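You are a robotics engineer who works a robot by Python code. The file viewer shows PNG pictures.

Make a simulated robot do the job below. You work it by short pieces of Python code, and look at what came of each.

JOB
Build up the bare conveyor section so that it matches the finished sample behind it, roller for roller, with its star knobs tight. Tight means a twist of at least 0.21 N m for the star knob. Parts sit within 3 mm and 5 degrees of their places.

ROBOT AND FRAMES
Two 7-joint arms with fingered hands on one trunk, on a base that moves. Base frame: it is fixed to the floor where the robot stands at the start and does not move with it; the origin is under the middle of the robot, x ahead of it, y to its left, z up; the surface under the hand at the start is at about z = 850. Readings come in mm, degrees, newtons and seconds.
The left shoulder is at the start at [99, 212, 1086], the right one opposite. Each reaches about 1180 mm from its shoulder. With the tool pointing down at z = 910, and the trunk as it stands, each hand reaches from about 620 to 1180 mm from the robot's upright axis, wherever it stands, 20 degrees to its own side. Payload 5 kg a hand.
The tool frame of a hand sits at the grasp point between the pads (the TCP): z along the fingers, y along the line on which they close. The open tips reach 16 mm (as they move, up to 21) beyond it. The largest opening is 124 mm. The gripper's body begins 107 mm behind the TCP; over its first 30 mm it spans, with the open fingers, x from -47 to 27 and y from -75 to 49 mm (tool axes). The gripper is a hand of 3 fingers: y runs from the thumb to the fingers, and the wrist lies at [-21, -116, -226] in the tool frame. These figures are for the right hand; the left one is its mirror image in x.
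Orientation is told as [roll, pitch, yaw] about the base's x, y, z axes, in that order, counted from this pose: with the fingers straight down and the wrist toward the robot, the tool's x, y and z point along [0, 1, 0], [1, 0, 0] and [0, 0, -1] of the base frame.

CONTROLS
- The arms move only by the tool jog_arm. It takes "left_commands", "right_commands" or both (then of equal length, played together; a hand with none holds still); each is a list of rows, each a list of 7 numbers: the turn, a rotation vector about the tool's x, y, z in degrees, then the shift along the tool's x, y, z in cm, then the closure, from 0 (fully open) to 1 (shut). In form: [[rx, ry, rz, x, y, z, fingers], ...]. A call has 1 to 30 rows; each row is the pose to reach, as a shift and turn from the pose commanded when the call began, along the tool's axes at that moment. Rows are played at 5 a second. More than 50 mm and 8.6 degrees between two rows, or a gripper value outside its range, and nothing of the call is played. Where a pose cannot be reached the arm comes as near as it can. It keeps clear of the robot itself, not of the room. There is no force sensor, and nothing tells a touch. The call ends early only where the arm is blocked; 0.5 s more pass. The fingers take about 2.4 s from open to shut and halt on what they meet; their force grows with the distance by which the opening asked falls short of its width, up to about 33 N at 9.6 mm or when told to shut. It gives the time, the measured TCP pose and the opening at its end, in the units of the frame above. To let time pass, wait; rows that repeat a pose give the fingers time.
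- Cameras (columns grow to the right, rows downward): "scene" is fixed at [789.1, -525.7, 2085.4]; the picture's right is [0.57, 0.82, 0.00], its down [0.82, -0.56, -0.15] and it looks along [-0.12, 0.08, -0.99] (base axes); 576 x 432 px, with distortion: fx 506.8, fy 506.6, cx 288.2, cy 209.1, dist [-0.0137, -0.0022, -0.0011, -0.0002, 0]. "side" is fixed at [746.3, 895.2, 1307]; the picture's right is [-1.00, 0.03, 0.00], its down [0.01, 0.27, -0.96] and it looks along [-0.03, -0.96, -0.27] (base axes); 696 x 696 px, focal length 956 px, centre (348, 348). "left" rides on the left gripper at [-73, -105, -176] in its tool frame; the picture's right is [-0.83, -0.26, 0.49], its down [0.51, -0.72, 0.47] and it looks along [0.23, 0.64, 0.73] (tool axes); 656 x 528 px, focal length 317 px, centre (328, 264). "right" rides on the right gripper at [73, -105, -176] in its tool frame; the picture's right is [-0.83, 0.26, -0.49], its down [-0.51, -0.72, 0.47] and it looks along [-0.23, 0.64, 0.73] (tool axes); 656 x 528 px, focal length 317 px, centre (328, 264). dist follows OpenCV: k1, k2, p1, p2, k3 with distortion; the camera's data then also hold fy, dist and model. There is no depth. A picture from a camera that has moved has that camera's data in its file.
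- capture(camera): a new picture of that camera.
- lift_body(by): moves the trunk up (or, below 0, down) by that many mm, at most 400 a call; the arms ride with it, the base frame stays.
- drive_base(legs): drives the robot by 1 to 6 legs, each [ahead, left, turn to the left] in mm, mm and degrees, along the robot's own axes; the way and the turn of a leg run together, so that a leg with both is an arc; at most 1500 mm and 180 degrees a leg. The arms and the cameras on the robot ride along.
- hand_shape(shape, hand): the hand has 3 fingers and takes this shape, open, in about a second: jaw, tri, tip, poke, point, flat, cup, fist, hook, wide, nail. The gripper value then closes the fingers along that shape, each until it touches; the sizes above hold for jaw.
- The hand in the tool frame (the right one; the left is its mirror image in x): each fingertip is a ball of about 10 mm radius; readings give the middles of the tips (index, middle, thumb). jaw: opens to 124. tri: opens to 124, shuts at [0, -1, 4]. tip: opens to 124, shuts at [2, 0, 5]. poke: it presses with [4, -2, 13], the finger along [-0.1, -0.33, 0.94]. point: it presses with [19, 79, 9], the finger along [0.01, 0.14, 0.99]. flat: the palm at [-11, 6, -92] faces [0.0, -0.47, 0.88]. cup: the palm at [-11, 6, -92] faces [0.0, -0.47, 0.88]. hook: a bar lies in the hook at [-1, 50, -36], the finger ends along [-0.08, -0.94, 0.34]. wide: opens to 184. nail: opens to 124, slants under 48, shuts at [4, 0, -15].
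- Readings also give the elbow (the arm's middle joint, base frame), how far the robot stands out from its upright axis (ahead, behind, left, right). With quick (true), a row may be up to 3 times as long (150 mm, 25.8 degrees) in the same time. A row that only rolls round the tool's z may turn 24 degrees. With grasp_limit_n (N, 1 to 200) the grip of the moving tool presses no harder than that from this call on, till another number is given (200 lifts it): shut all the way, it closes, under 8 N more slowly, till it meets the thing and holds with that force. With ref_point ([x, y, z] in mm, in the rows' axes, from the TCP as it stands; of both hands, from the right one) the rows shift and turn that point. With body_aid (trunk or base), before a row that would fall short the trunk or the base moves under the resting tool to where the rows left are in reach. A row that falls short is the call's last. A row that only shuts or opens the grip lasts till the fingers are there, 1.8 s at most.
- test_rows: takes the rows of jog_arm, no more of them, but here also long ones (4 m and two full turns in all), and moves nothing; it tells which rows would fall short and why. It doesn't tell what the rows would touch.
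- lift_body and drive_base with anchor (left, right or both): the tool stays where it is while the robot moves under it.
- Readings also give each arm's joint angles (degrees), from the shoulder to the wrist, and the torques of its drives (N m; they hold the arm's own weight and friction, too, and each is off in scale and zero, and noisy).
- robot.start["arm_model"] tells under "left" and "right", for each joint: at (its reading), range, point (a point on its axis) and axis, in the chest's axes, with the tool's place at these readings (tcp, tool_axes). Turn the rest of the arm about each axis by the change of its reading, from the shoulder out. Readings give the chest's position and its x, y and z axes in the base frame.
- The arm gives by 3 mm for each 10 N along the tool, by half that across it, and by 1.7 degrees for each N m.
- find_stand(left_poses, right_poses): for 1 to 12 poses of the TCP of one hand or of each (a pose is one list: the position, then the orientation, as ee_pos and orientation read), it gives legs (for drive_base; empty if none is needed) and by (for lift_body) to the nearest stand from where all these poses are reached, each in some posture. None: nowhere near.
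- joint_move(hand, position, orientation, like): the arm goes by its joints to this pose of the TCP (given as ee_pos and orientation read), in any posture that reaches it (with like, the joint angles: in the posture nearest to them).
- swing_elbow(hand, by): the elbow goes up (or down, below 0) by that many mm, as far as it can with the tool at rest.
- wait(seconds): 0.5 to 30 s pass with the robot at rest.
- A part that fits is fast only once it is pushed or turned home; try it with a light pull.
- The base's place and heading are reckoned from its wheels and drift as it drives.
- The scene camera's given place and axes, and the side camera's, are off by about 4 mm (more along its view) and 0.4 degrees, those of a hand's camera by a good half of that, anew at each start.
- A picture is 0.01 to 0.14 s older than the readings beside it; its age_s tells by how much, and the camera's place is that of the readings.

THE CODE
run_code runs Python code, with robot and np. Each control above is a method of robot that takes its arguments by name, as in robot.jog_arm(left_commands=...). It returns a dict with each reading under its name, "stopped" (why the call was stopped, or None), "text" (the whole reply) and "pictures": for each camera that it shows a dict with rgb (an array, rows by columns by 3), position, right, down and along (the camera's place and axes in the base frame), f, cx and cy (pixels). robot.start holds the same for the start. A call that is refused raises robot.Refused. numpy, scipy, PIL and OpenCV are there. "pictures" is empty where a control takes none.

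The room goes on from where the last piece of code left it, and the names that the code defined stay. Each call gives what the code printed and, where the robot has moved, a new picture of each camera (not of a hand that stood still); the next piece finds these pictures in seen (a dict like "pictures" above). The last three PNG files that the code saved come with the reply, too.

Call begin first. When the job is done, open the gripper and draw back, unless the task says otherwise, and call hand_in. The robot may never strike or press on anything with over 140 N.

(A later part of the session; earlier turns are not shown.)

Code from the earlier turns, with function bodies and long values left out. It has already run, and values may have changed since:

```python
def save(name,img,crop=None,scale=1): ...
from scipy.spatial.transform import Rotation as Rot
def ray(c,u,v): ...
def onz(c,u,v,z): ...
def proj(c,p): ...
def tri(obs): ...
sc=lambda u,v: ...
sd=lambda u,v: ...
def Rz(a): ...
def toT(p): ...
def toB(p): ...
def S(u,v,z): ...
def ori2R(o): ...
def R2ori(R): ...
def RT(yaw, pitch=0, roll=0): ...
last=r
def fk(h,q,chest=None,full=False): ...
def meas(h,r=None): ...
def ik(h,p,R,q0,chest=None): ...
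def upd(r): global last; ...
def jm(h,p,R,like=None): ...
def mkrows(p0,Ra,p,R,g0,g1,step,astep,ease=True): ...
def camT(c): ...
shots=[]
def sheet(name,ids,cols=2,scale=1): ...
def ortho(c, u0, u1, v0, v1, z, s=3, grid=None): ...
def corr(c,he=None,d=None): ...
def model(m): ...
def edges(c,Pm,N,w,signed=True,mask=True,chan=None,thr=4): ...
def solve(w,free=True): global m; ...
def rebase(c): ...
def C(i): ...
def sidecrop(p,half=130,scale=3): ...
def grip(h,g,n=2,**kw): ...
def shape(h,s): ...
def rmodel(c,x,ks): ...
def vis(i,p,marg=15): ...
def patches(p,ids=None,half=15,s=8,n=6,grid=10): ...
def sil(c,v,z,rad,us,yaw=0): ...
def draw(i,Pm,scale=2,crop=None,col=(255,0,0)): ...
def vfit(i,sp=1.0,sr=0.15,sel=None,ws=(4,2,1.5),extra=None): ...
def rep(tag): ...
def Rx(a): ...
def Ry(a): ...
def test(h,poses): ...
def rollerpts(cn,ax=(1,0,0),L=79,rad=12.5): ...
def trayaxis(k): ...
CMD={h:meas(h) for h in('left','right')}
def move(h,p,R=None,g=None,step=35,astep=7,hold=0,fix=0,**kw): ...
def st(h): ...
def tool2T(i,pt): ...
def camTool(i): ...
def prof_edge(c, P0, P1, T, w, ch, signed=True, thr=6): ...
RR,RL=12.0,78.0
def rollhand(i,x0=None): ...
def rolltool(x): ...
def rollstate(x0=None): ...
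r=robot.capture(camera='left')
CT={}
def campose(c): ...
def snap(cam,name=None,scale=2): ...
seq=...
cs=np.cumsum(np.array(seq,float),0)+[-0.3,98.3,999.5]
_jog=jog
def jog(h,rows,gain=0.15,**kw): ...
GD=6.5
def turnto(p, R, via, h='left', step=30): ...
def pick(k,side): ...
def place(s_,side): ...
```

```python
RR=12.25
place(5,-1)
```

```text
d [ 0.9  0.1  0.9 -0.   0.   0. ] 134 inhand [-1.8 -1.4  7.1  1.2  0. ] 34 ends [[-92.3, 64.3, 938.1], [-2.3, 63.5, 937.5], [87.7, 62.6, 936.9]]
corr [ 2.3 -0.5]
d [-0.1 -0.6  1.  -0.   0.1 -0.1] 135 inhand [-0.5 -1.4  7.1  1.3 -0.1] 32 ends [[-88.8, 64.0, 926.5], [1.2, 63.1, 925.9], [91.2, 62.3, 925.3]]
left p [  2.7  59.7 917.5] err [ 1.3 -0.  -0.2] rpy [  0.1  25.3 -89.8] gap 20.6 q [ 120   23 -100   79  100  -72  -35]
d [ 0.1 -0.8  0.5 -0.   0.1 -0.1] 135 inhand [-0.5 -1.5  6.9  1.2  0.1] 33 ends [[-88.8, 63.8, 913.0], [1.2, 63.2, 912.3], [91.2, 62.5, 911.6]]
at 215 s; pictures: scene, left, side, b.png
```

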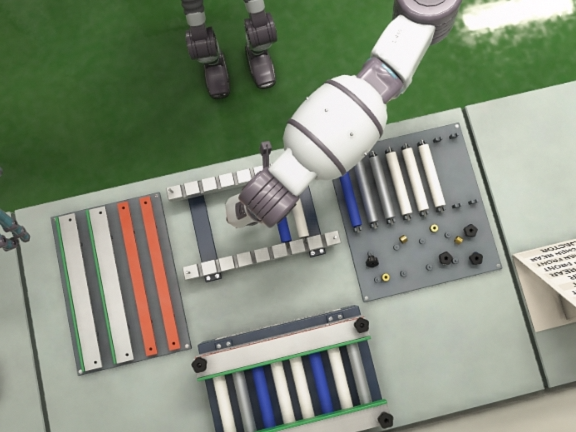

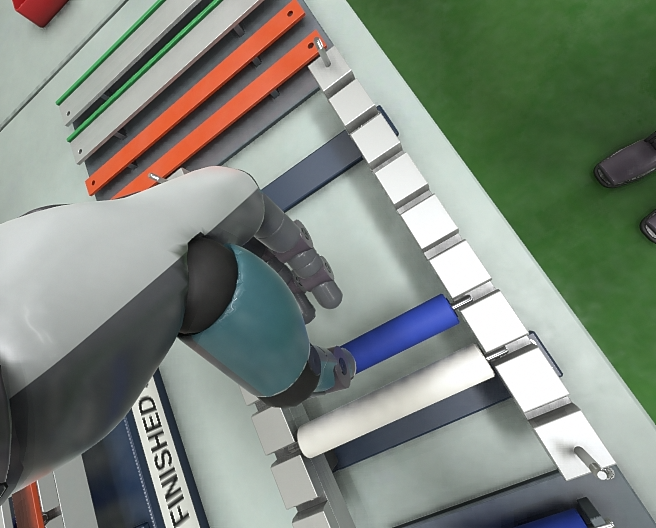

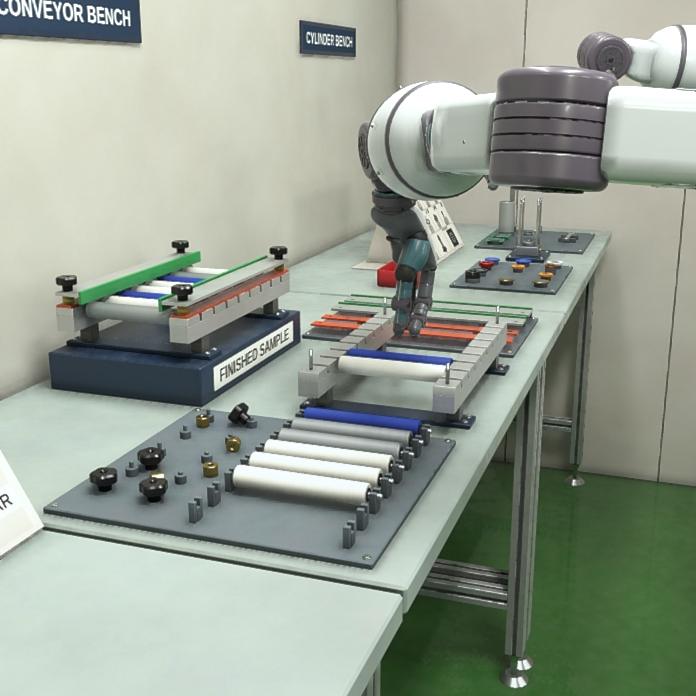

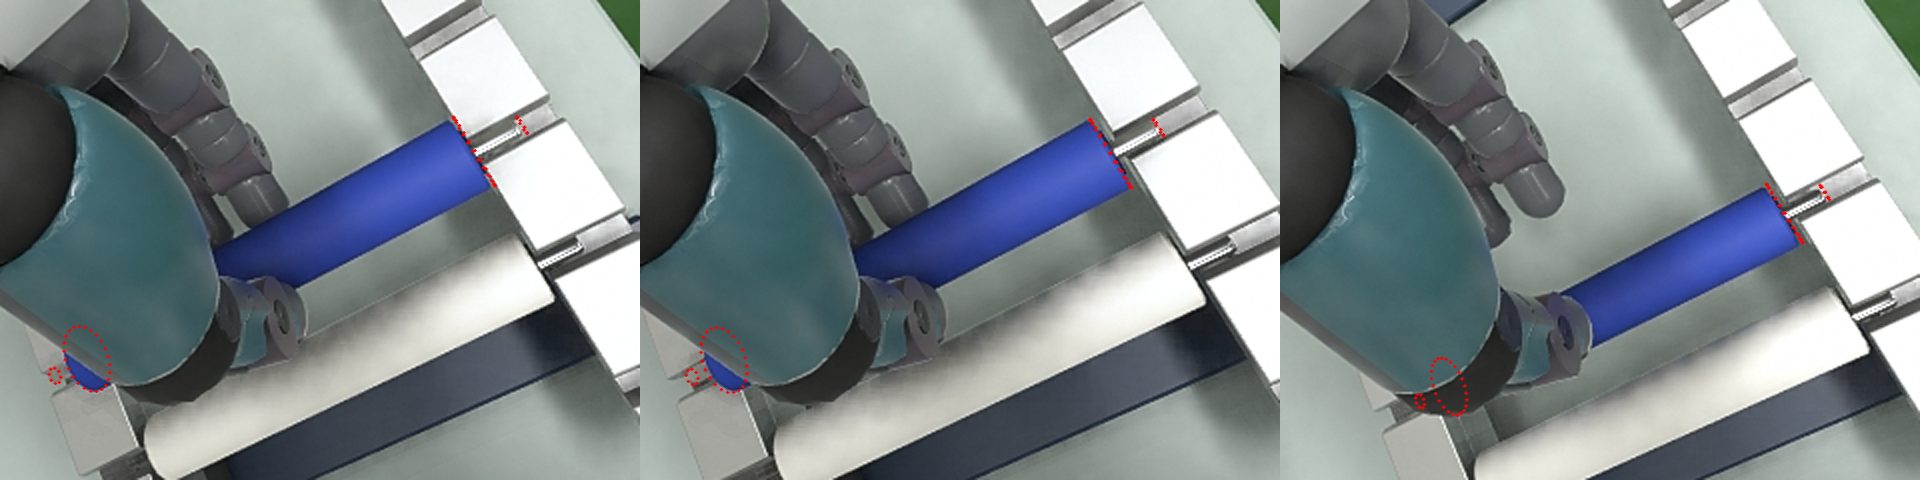

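```python
XH=[0.]
def rollstate(x0=None):
    i=snap('left'); d,n=vfit(i); x,nn=rollhand(i,x0); x[0]=XH[0]; ax=np.array([1,x[3]/94,x[4]/94])
    ends=tool2T(i,[x[:3]-90*ax,x[:3],x[:3]+90*ax]); print('d',d,n,'inhand',x,nn,'ends',np.round(ends,1).tolist())
    return i,x,ends
def doroller(k,ps,s_,ss):
    pick(k,ps); XH[0]=rollhand(len(shots)-1,[0,0,GD,0,0])[0][0]; assert abs(XH[0])<2.5
    place(s_,ss)
doroller(5,+1,4,-1)
```

```text
left p [  1.9 451.5 883.9] err [0.6 0.7 1.5] rpy [-0.1 25.1 90. ] gap 30.3 q [ 119   56 -103   88   81  -84  123]
left p [  1.5 450.9 906.9] err [ 0.2  0.2 -0.5] rpy [-0.1 25.  89.9] gap 20.2 q [ 122   56 -103   88   82  -86  123]
in hand [-0.2 -1.5  4.9  0.6  1.3] [-0.4 -1.4  5.3 -1.2  2. ] [[-7.9, 18.1, 5.5], [15.5, 18.9, 4.4], [-0.4, -20.1, 2.9]]
d [-0.3  0.8  1.1 -0.1  0.1  0. ] 125 inhand [-0.4 -1.6  7.8  1.9 -0.5] 34 ends [[-90.8, 24.5, 938.8], [-0.8, 22.8, 938.5], [89.2, 21.1, 938.1]]
corr [ 0.8 -1.8]
d [ 0.6 -0.5  0.2 -0.   0.   0. ] 122 inhand [-0.4 -1.3  7.4  0.1  0.4] 34 ends [[-89.6, 20.0, 926.9], [0.4, 20.3, 926.3], [90.4, 20.5, 925.8]]
left p [  0.2  16.3 919.4] err [-0.1 -0.6  1.5] rpy [ -0.1  24.8 -90. ] gap 19.2 q [ 121   18 -101   77  102  -70  -34]
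d [ 0.3 -0.6  1.5 -0.   0.2  0.1] 119 inhand [-0.4 -1.2  7.4  0.4  0.2] 34 ends [[-89.5, 20.6, 913.5], [0.5, 20.4, 912.9], [90.5, 20.2, 912.2]]
at 247 s; pictures: scene, left, side, a.png, b.png
```

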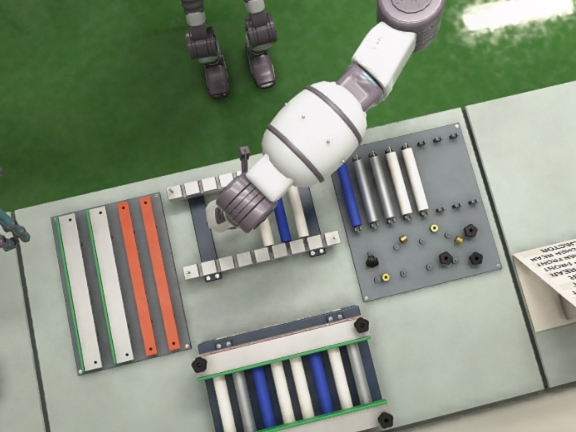

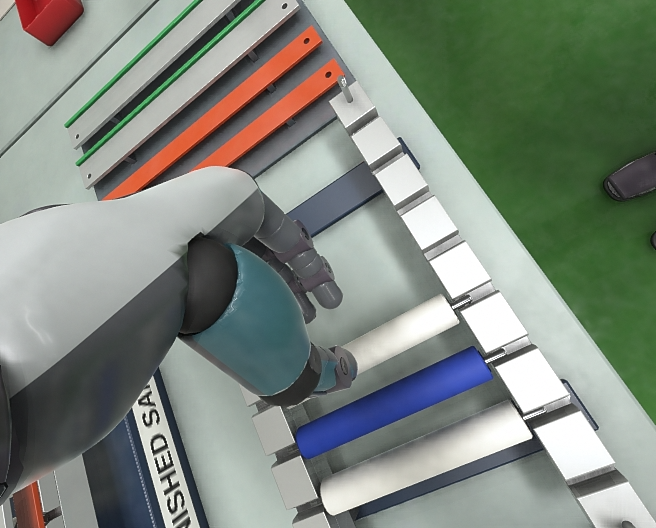

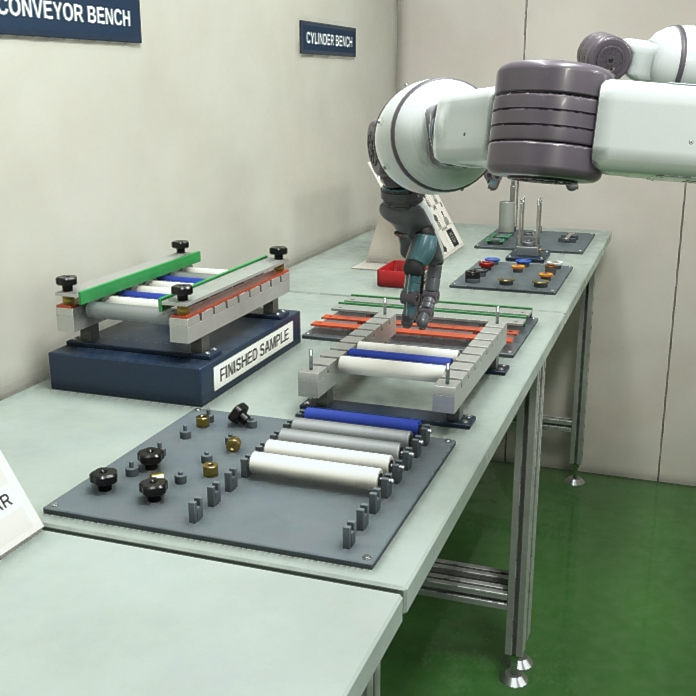

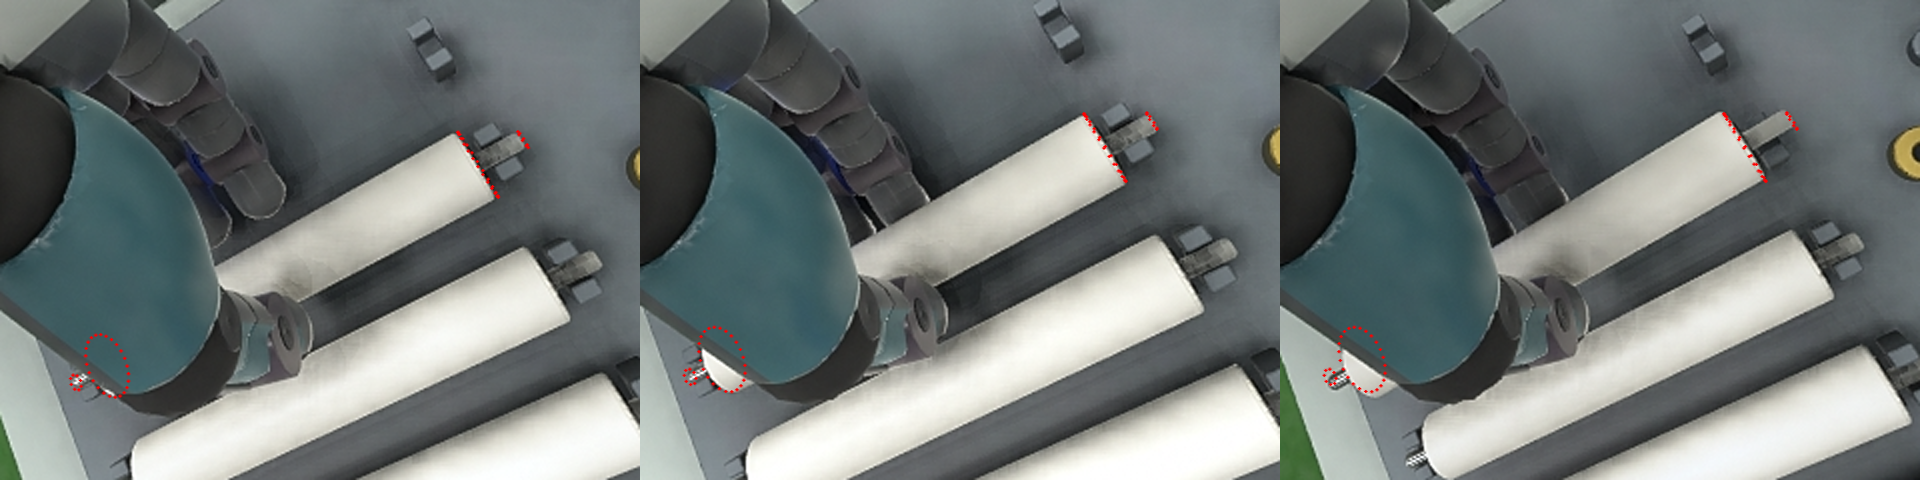

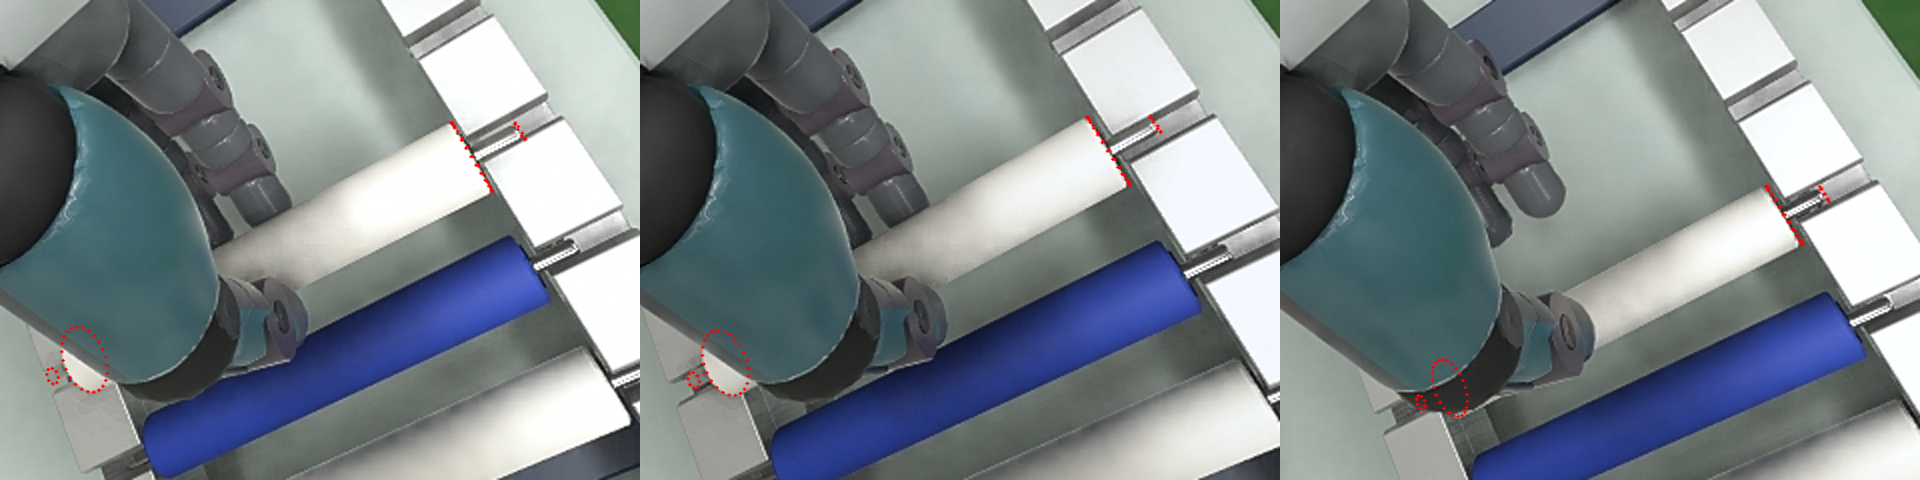

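```python
doroller(4,+1,3,-1)
```

```text
left p [  1.3 408.8 883.8] err [0.  0.1 1.4] rpy [-0.1 25.  90.1] gap 29.1 q [ 123   53 -107   90   83  -84  128]
left p [  0.  408.9 908.4] err [-1.3  0.1  1. ] rpy [-0.1 25.  90.1] gap 20.9 q [ 125   53 -107   90   84  -85  128]
in hand [-0.8 -0.9  4.9  0.7  0.7] [-1.1 -0.7  5.4 -0.5  1.1] [[-7.8, 20.1, 5.0], [15.8, 19.8, 4.7], [-0.1, -19.5, 3.4]]
d [-0.7 -0.1  0.  -0.1  0.1  0.1] 114 inhand [-1.1 -0.1  7.3 -0.1 -0.2] 33 ends [[-91.9, -21.6, 937.6], [-1.9, -21.4, 937.6], [88.1, -21.3, 937.7]]
corr [1.9 0.4]
d [ 0.3 -0.7 -0.8 -0.1  0.1  0. ] 115 inhand [-1.1 -0.1  7.2 -0.1 -0.1] 34 ends [[-90.0, -21.2, 925.9], [0.0, -21.1, 925.9], [90.0, -20.9, 925.8]]
left p [  0.5 -22.9 918.3] err [-1.4  0.3  0.4] rpy [ -0.   24.9 -90. ] gap 20.9 q [ 124   14 -104   74  105  -69  -32]
d [ 0.2 -0.4  0.1 -0.   0.1  0.1] 110 inhand [-1.1 -0.2  7.  -0.1  0. ] 34 ends [[-90.4, -20.9, 913.1], [-0.4, -20.7, 912.7], [89.6, -20.4, 912.3]]
at 283 s; pictures: scene, left, side, a.png, b.png
```

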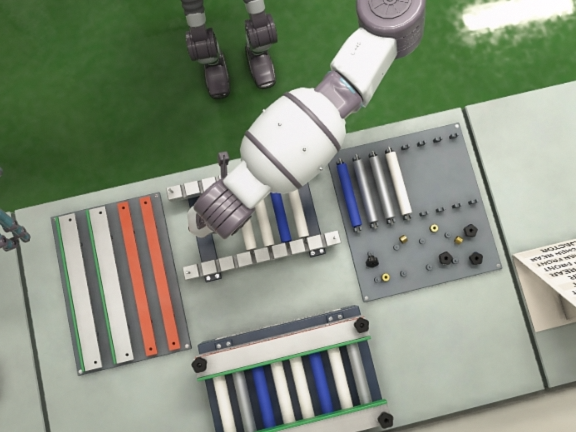

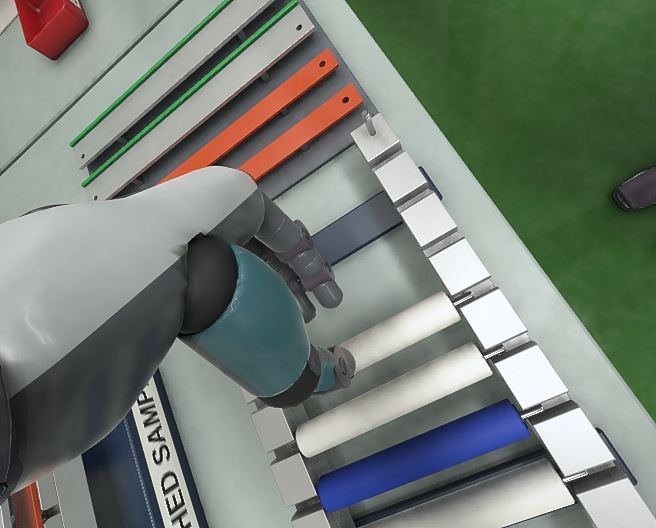

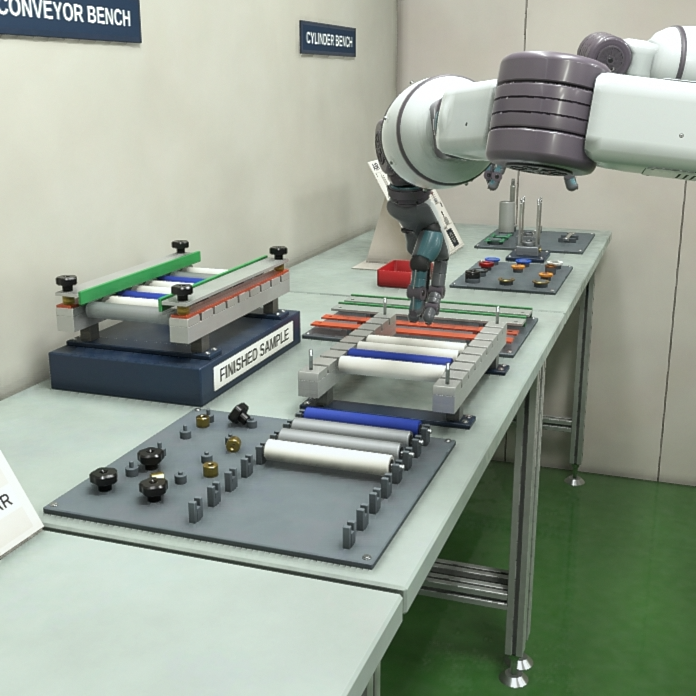

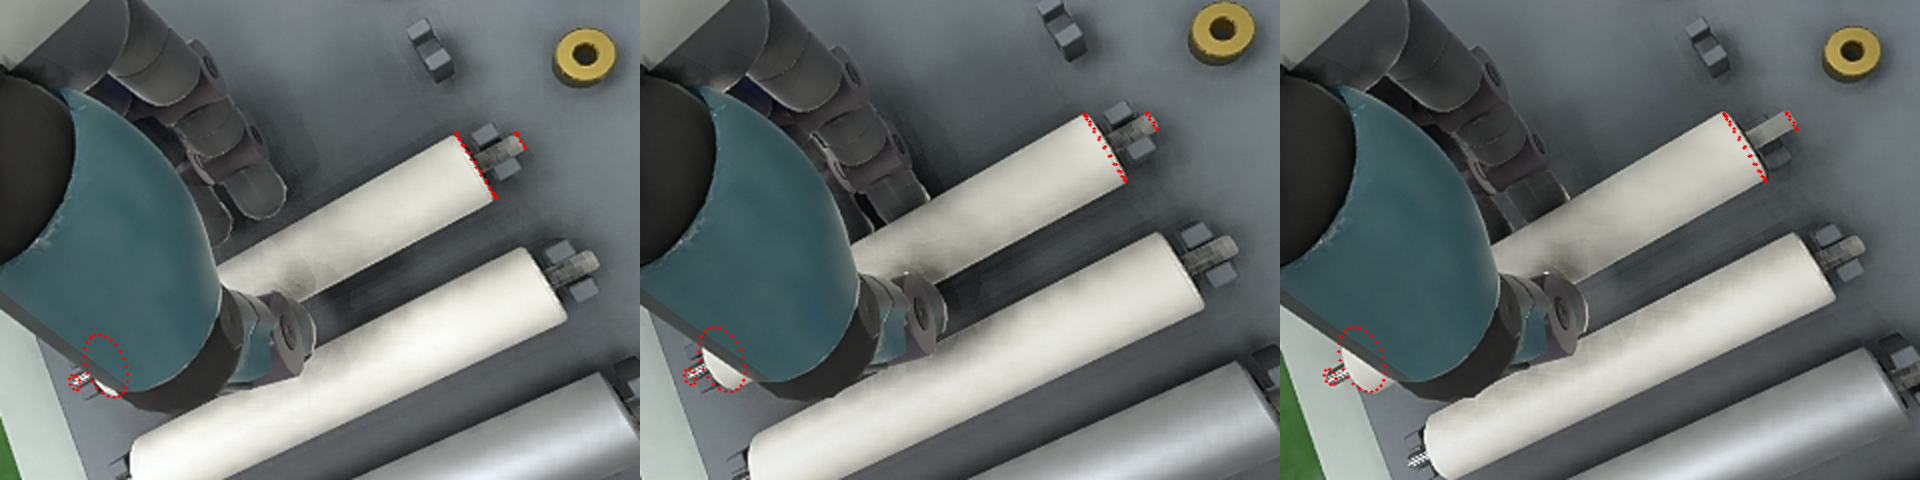

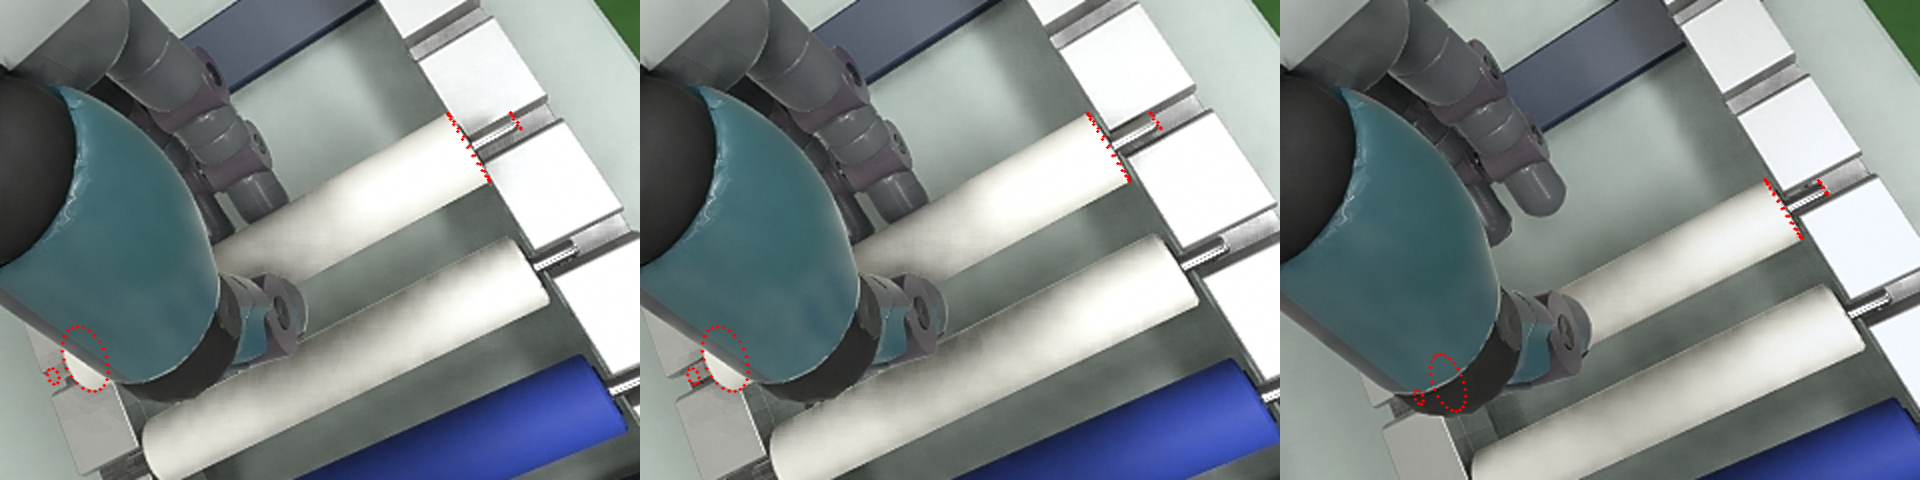

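```python
doroller(0,-1,2,-1)
```

```text
left p [  0.9 235.5 882.5] err [-0.4  0.3  0.1] rpy [ -0.   24.9 -90. ] gap 30.8 q [ 120   38 -104   84  102  -69  -47]
left p [  2.1 236.3 908.3] err [0.8 1.  0.9] rpy [ -0.   24.9 -90. ] gap 21.0 q [ 122   38 -104   84  104  -70  -47]
in hand [-0.5 -1.3  6.5  0.2  0.6] [-0.5 -0.9  7.1 -0.2  0.3] [[-8.4, 19.2, 4.9], [15.5, 18.8, 5.1], [0.9, -20.4, 3.0]]
d [ 0.5 -0.2  0.5 -0.1  0.1  0.2] 102 inhand [-0.5 -1.1  7.4  1.3 -0.5] 32 ends [[-90.6, -61.5, 937.6], [-0.6, -62.6, 937.2], [89.4, -63.7, 936.8]]
corr [ 0.6 -0.4]
d [-0.4 -0.8 -0.  -0.   0.1  0. ] 103 inhand [-0.5 -1.1  7.4  1.3 -0.4] 33 ends [[-89.8, -62.0, 926.3], [0.2, -63.2, 926.0], [90.2, -64.3, 925.7]]
left p [ -0.5 -67.5 918.6] err [-1.1 -1.5  0.8] rpy [ -0.1  24.9 -90. ] gap 20.0 q [ 122    9 -103   70  104  -69  -32]
d [-1.   0.4  1.6 -0.1  0.1  0.1] 97 inhand [-0.5 -0.9  7.1 -0.   0.3] 33 ends [[-90.6, -63.3, 913.0], [-0.6, -63.0, 912.5], [89.3, -62.6, 912.1]]
at 303 s; pictures: scene, left, side, a.png, b.png
```

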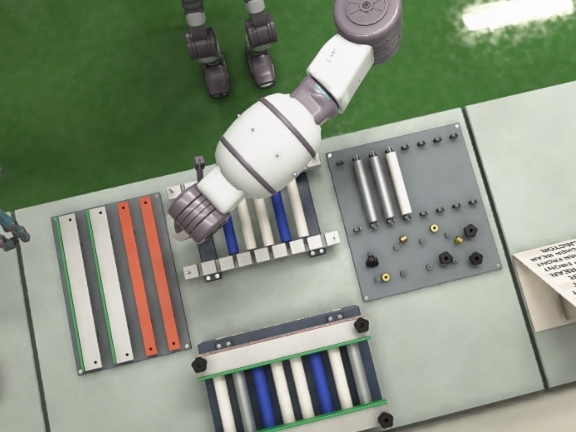

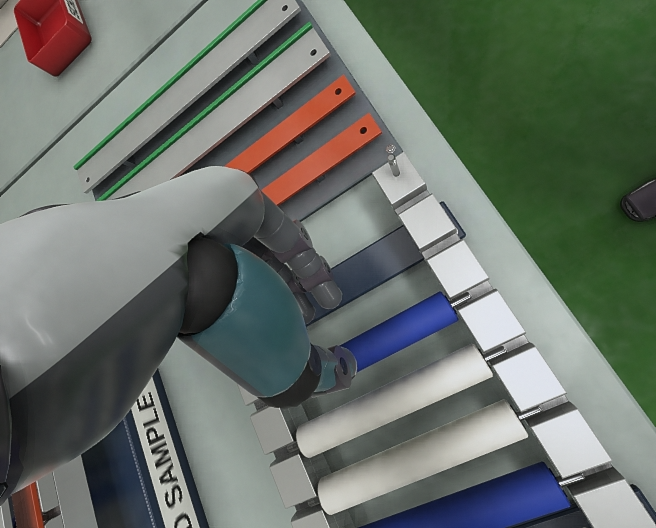

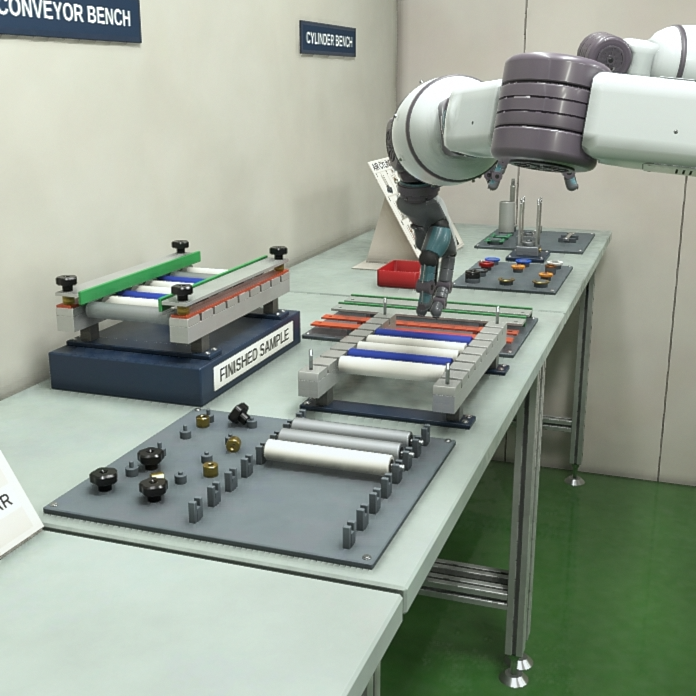

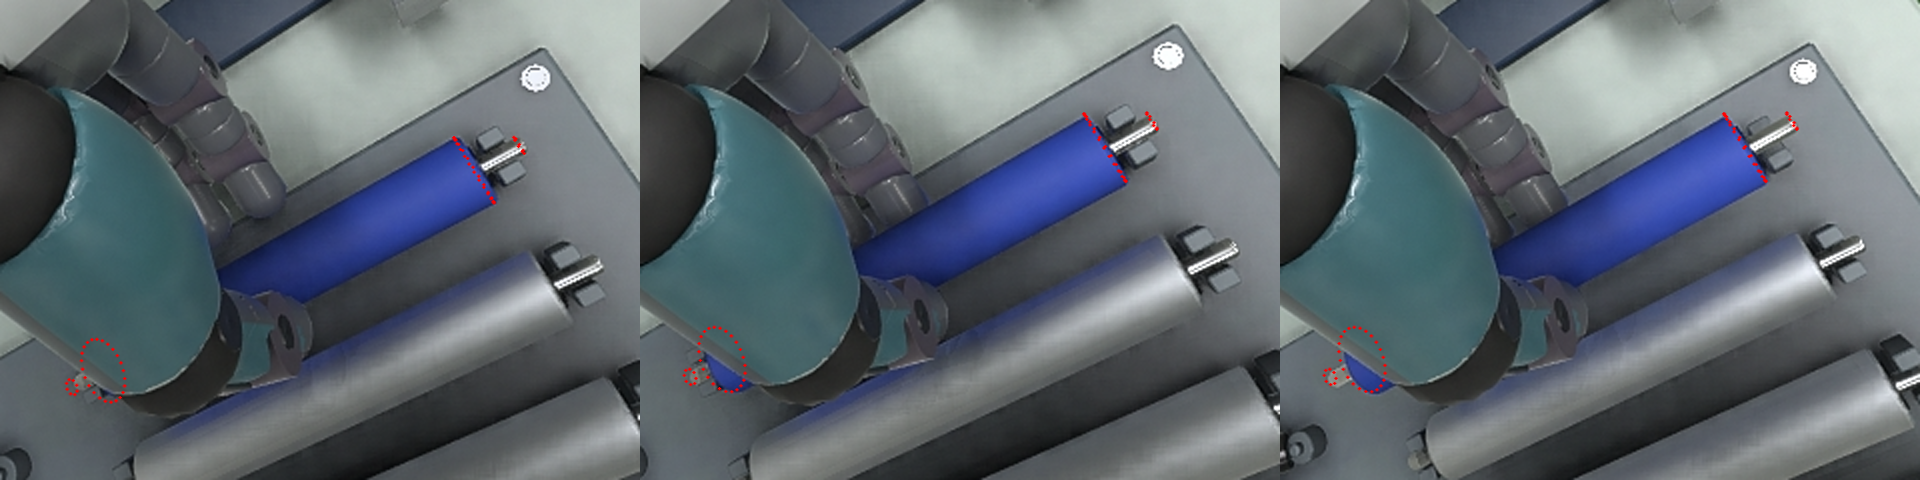

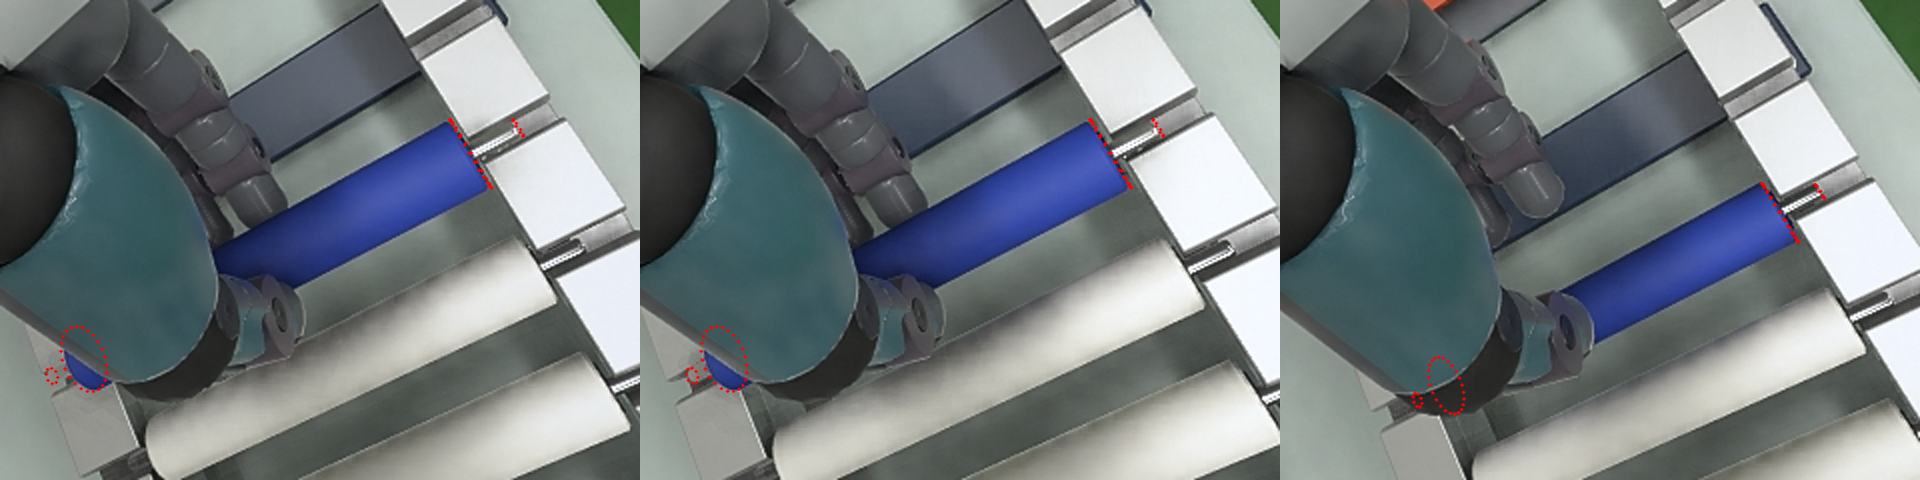

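```python
pick(1,-1); XH[0]=rollhand(len(shots)-1,[0,0,GD,0,0])[0][0]; print(XH)
```

```text
left p [  1.9 278.1 883.1] err [0.6 0.8 0.7] rpy [  0.1  25.1 -89.9] gap 31.3 q [ 121   41 -105   84  103  -69  -50]
left p [  1.8 276.3 907.3] err [ 0.5 -0.9 -0.1] rpy [  0.1  25.1 -89.9] gap 20.7 q [ 123   42 -105   85  104  -71  -50]
in hand [-0.6 -1.6  7.   0.4  0.7] [-1.1 -1.5  6.9 -0.5  1.1] [[-9.1, 18.9, 4.5], [15.0, 19.7, 5.2], [-1.0, -19.6, 2.7]]
[np.float64(-1.1090531176849496)]
at 313 s; pictures: scene, left, side, a.png
```

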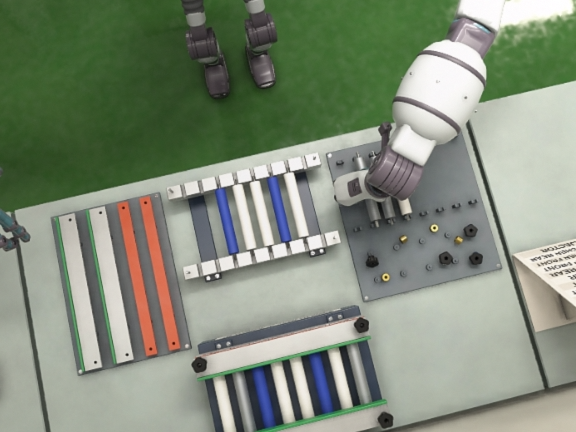

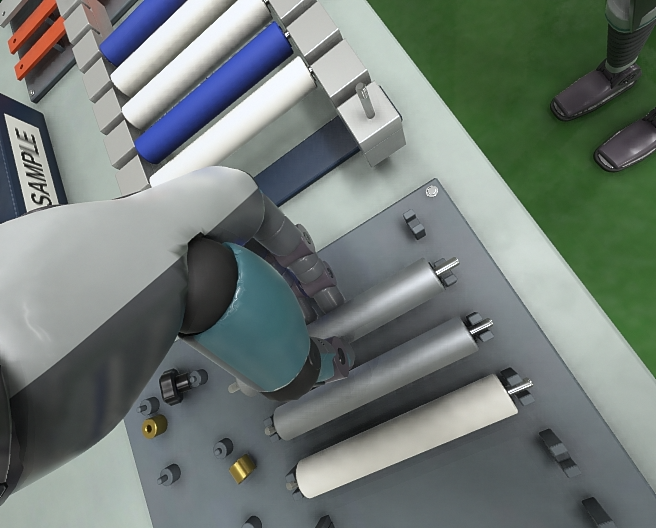

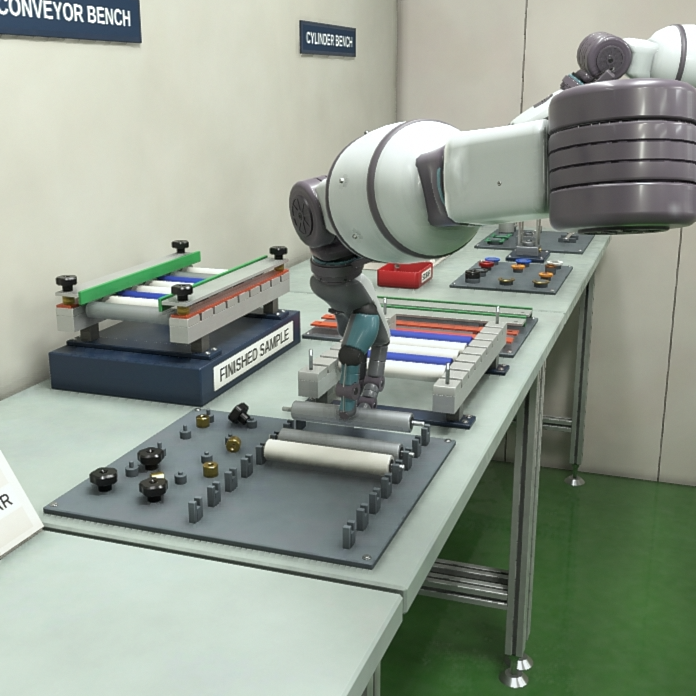

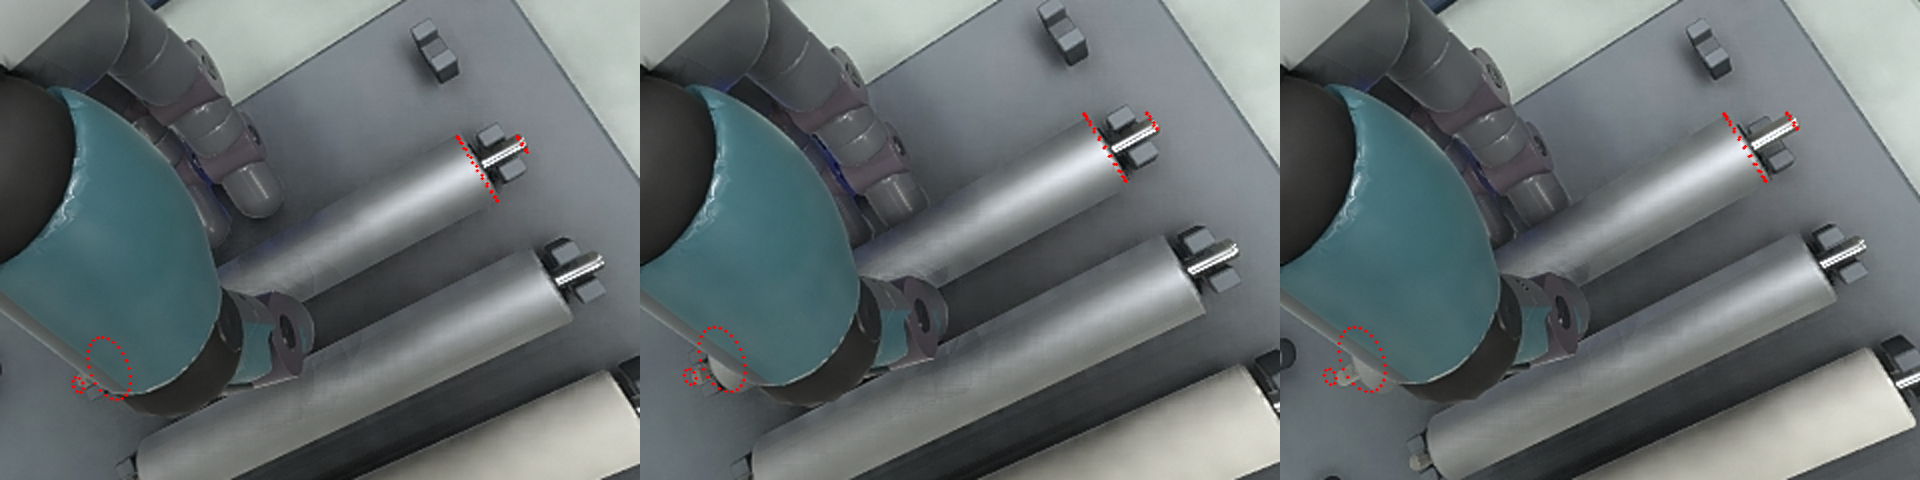

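```python
place(1,-1); print(toT(last['left_elbow']))
```

```text
d [ 0.4  0.4  0.2 -0.   0.   0.1] 89 inhand [-1.1 -1.2  8.1 -1.2  0.9] 34 ends [[-91.3, -105.9, 938.2], [-1.3, -104.3, 937.9], [88.7, -102.8, 937.7]]
corr [ 1.3 -0.7]
d [1.1 0.3 0.8 0.  0.1 0.1] 89 inhand [-1.1 -1.3  7.9 -1.1  0.8] 34 ends [[-90.1, -105.7, 926.0], [-0.1, -104.3, 925.7], [89.9, -103.0, 925.5]]
left p [   1.  -109.7  919.7] err [-0.4 -0.8  1.7] rpy [  0.1  25.1 -89.9] gap 20.4 q [ 122    4 -104   65  105  -69  -31]
d [-0.4  0.1  0.2  0.   0.1  0.1] 88 inhand [-1.1 -1.6  7.7  0.3  0.5] 34 ends [[-90.1, -105.3, 914.1], [-0.1, -105.2, 913.4], [89.9, -105.1, 912.8]]
[-223.1  243.  1266.5]
at 325 s; pictures: scene, left, side, b.png
```

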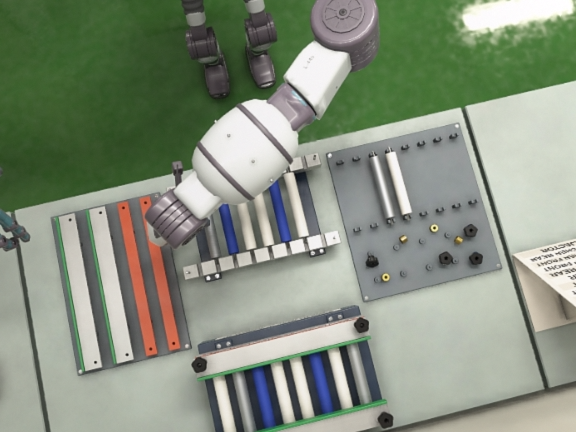

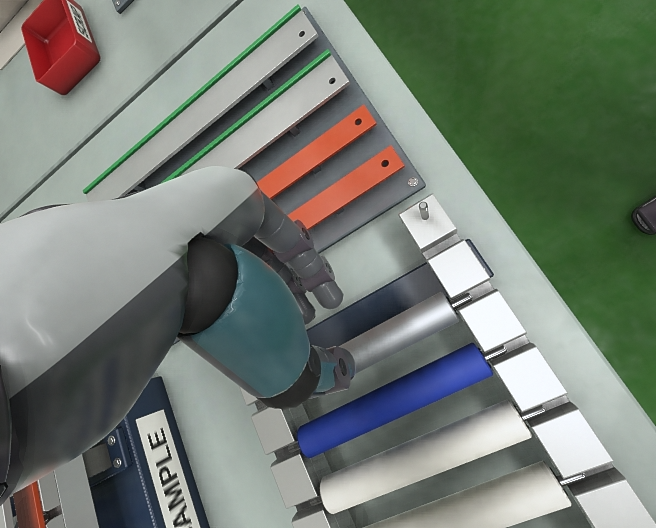

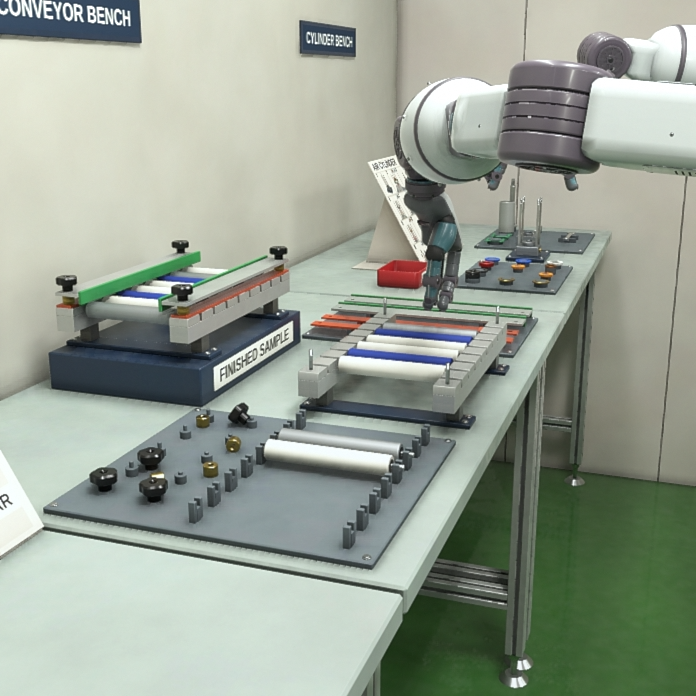

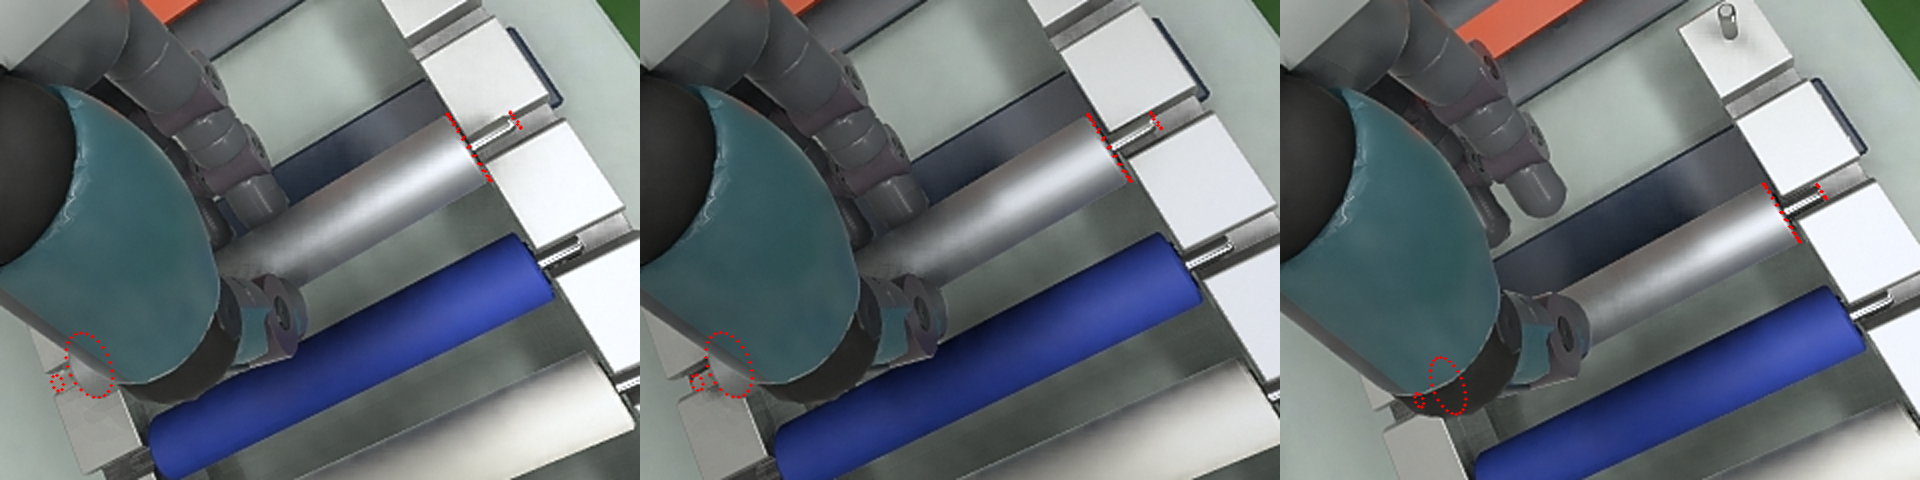

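```python
print(test('left',[((0,-160,995),Rx(25)@RT(-90)),((0,-150,918),Rx(25)@RT(-90)),((0,-171,965),Rx(25)@RT(-90))]))
t=test('left',[((0,300,1005),RT(0)),((0,200,1005),Rx(-25)@RT(90)),((0,150,918),Rx(-25)@RT(90))]); print(t)
if t.startswith('every row'): doroller(2,-1,7,+1)
```

```text
every row is in reach
left fingertips at the last pose, as now bent (base frame): [[535.0, -673.0, 950.0], [559.0, -682.0, 951.0], [560.0, -635.0, 973.0]]
every row is in reach
left fingertips at the last pose, as now bent (base frame): [[682.0, -343.0, 902.0], [659.0, -334.0, 903.0], [657.0, -382.0, 926.0]]
left p [  1.6 317.9 882.7] err [ 0.3 -1.3  0.3] rpy [ -0.1  25.1 -90. ] gap 30.9 q [ 121   44 -104   84  103  -70  -54]
left p [  2.2 318.4 907.7] err [ 0.9 -0.9  0.3] rpy [ -0.1  25.  -90.1] gap 19.5 q [ 123   45 -104   84  104  -72  -54]
in hand [-1.   0.   6.5  0.1  0. ] [-0.8 -0.1  6.6 -0.4  0.3] [[-9.5, 18.2, 4.9], [14.8, 18.3, 3.5], [0.2, -21.0, 3.1]]
d [-0.7 -0.7  0.5 -0.1 -0.1  0.1] 79 inhand [-0.8  0.3  6.1 -0.2  0.1] 9 ends [[88.9, 146.1, 938.9], [-1.1, 146.2, 938.6], [-91.1, 146.3, 938.3]]
corr [1.1 0.8]
d [-0.6 -0.1 -0.1  0.  -0.   0. ] 78 inhand [-0.8 -0.1  6.6  0.2 -0.1] 2 ends [[90.4, 146.0, 926.7], [0.4, 146.5, 926.4], [-89.6, 147.0, 926.2]]
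left p [ -0.4 149.1 917.3] err [-1.1 -1.6 -0.5] rpy [ 0.  25.4 89.7] gap 0.0 q [ 124   33 -102   92   88  -90  148]
d [-1.   0.5  0.2 -0.  -0.1 -0. ] 78 inhand [-0.8 -0.8  7.3  0.6 -0.2] 11 ends [[90.2, 144.6, 912.1], [0.2, 145.5, 911.7], [-89.8, 146.3, 911.4]]
at 357 s; pictures: scene, left, side, a.png, b.png
```

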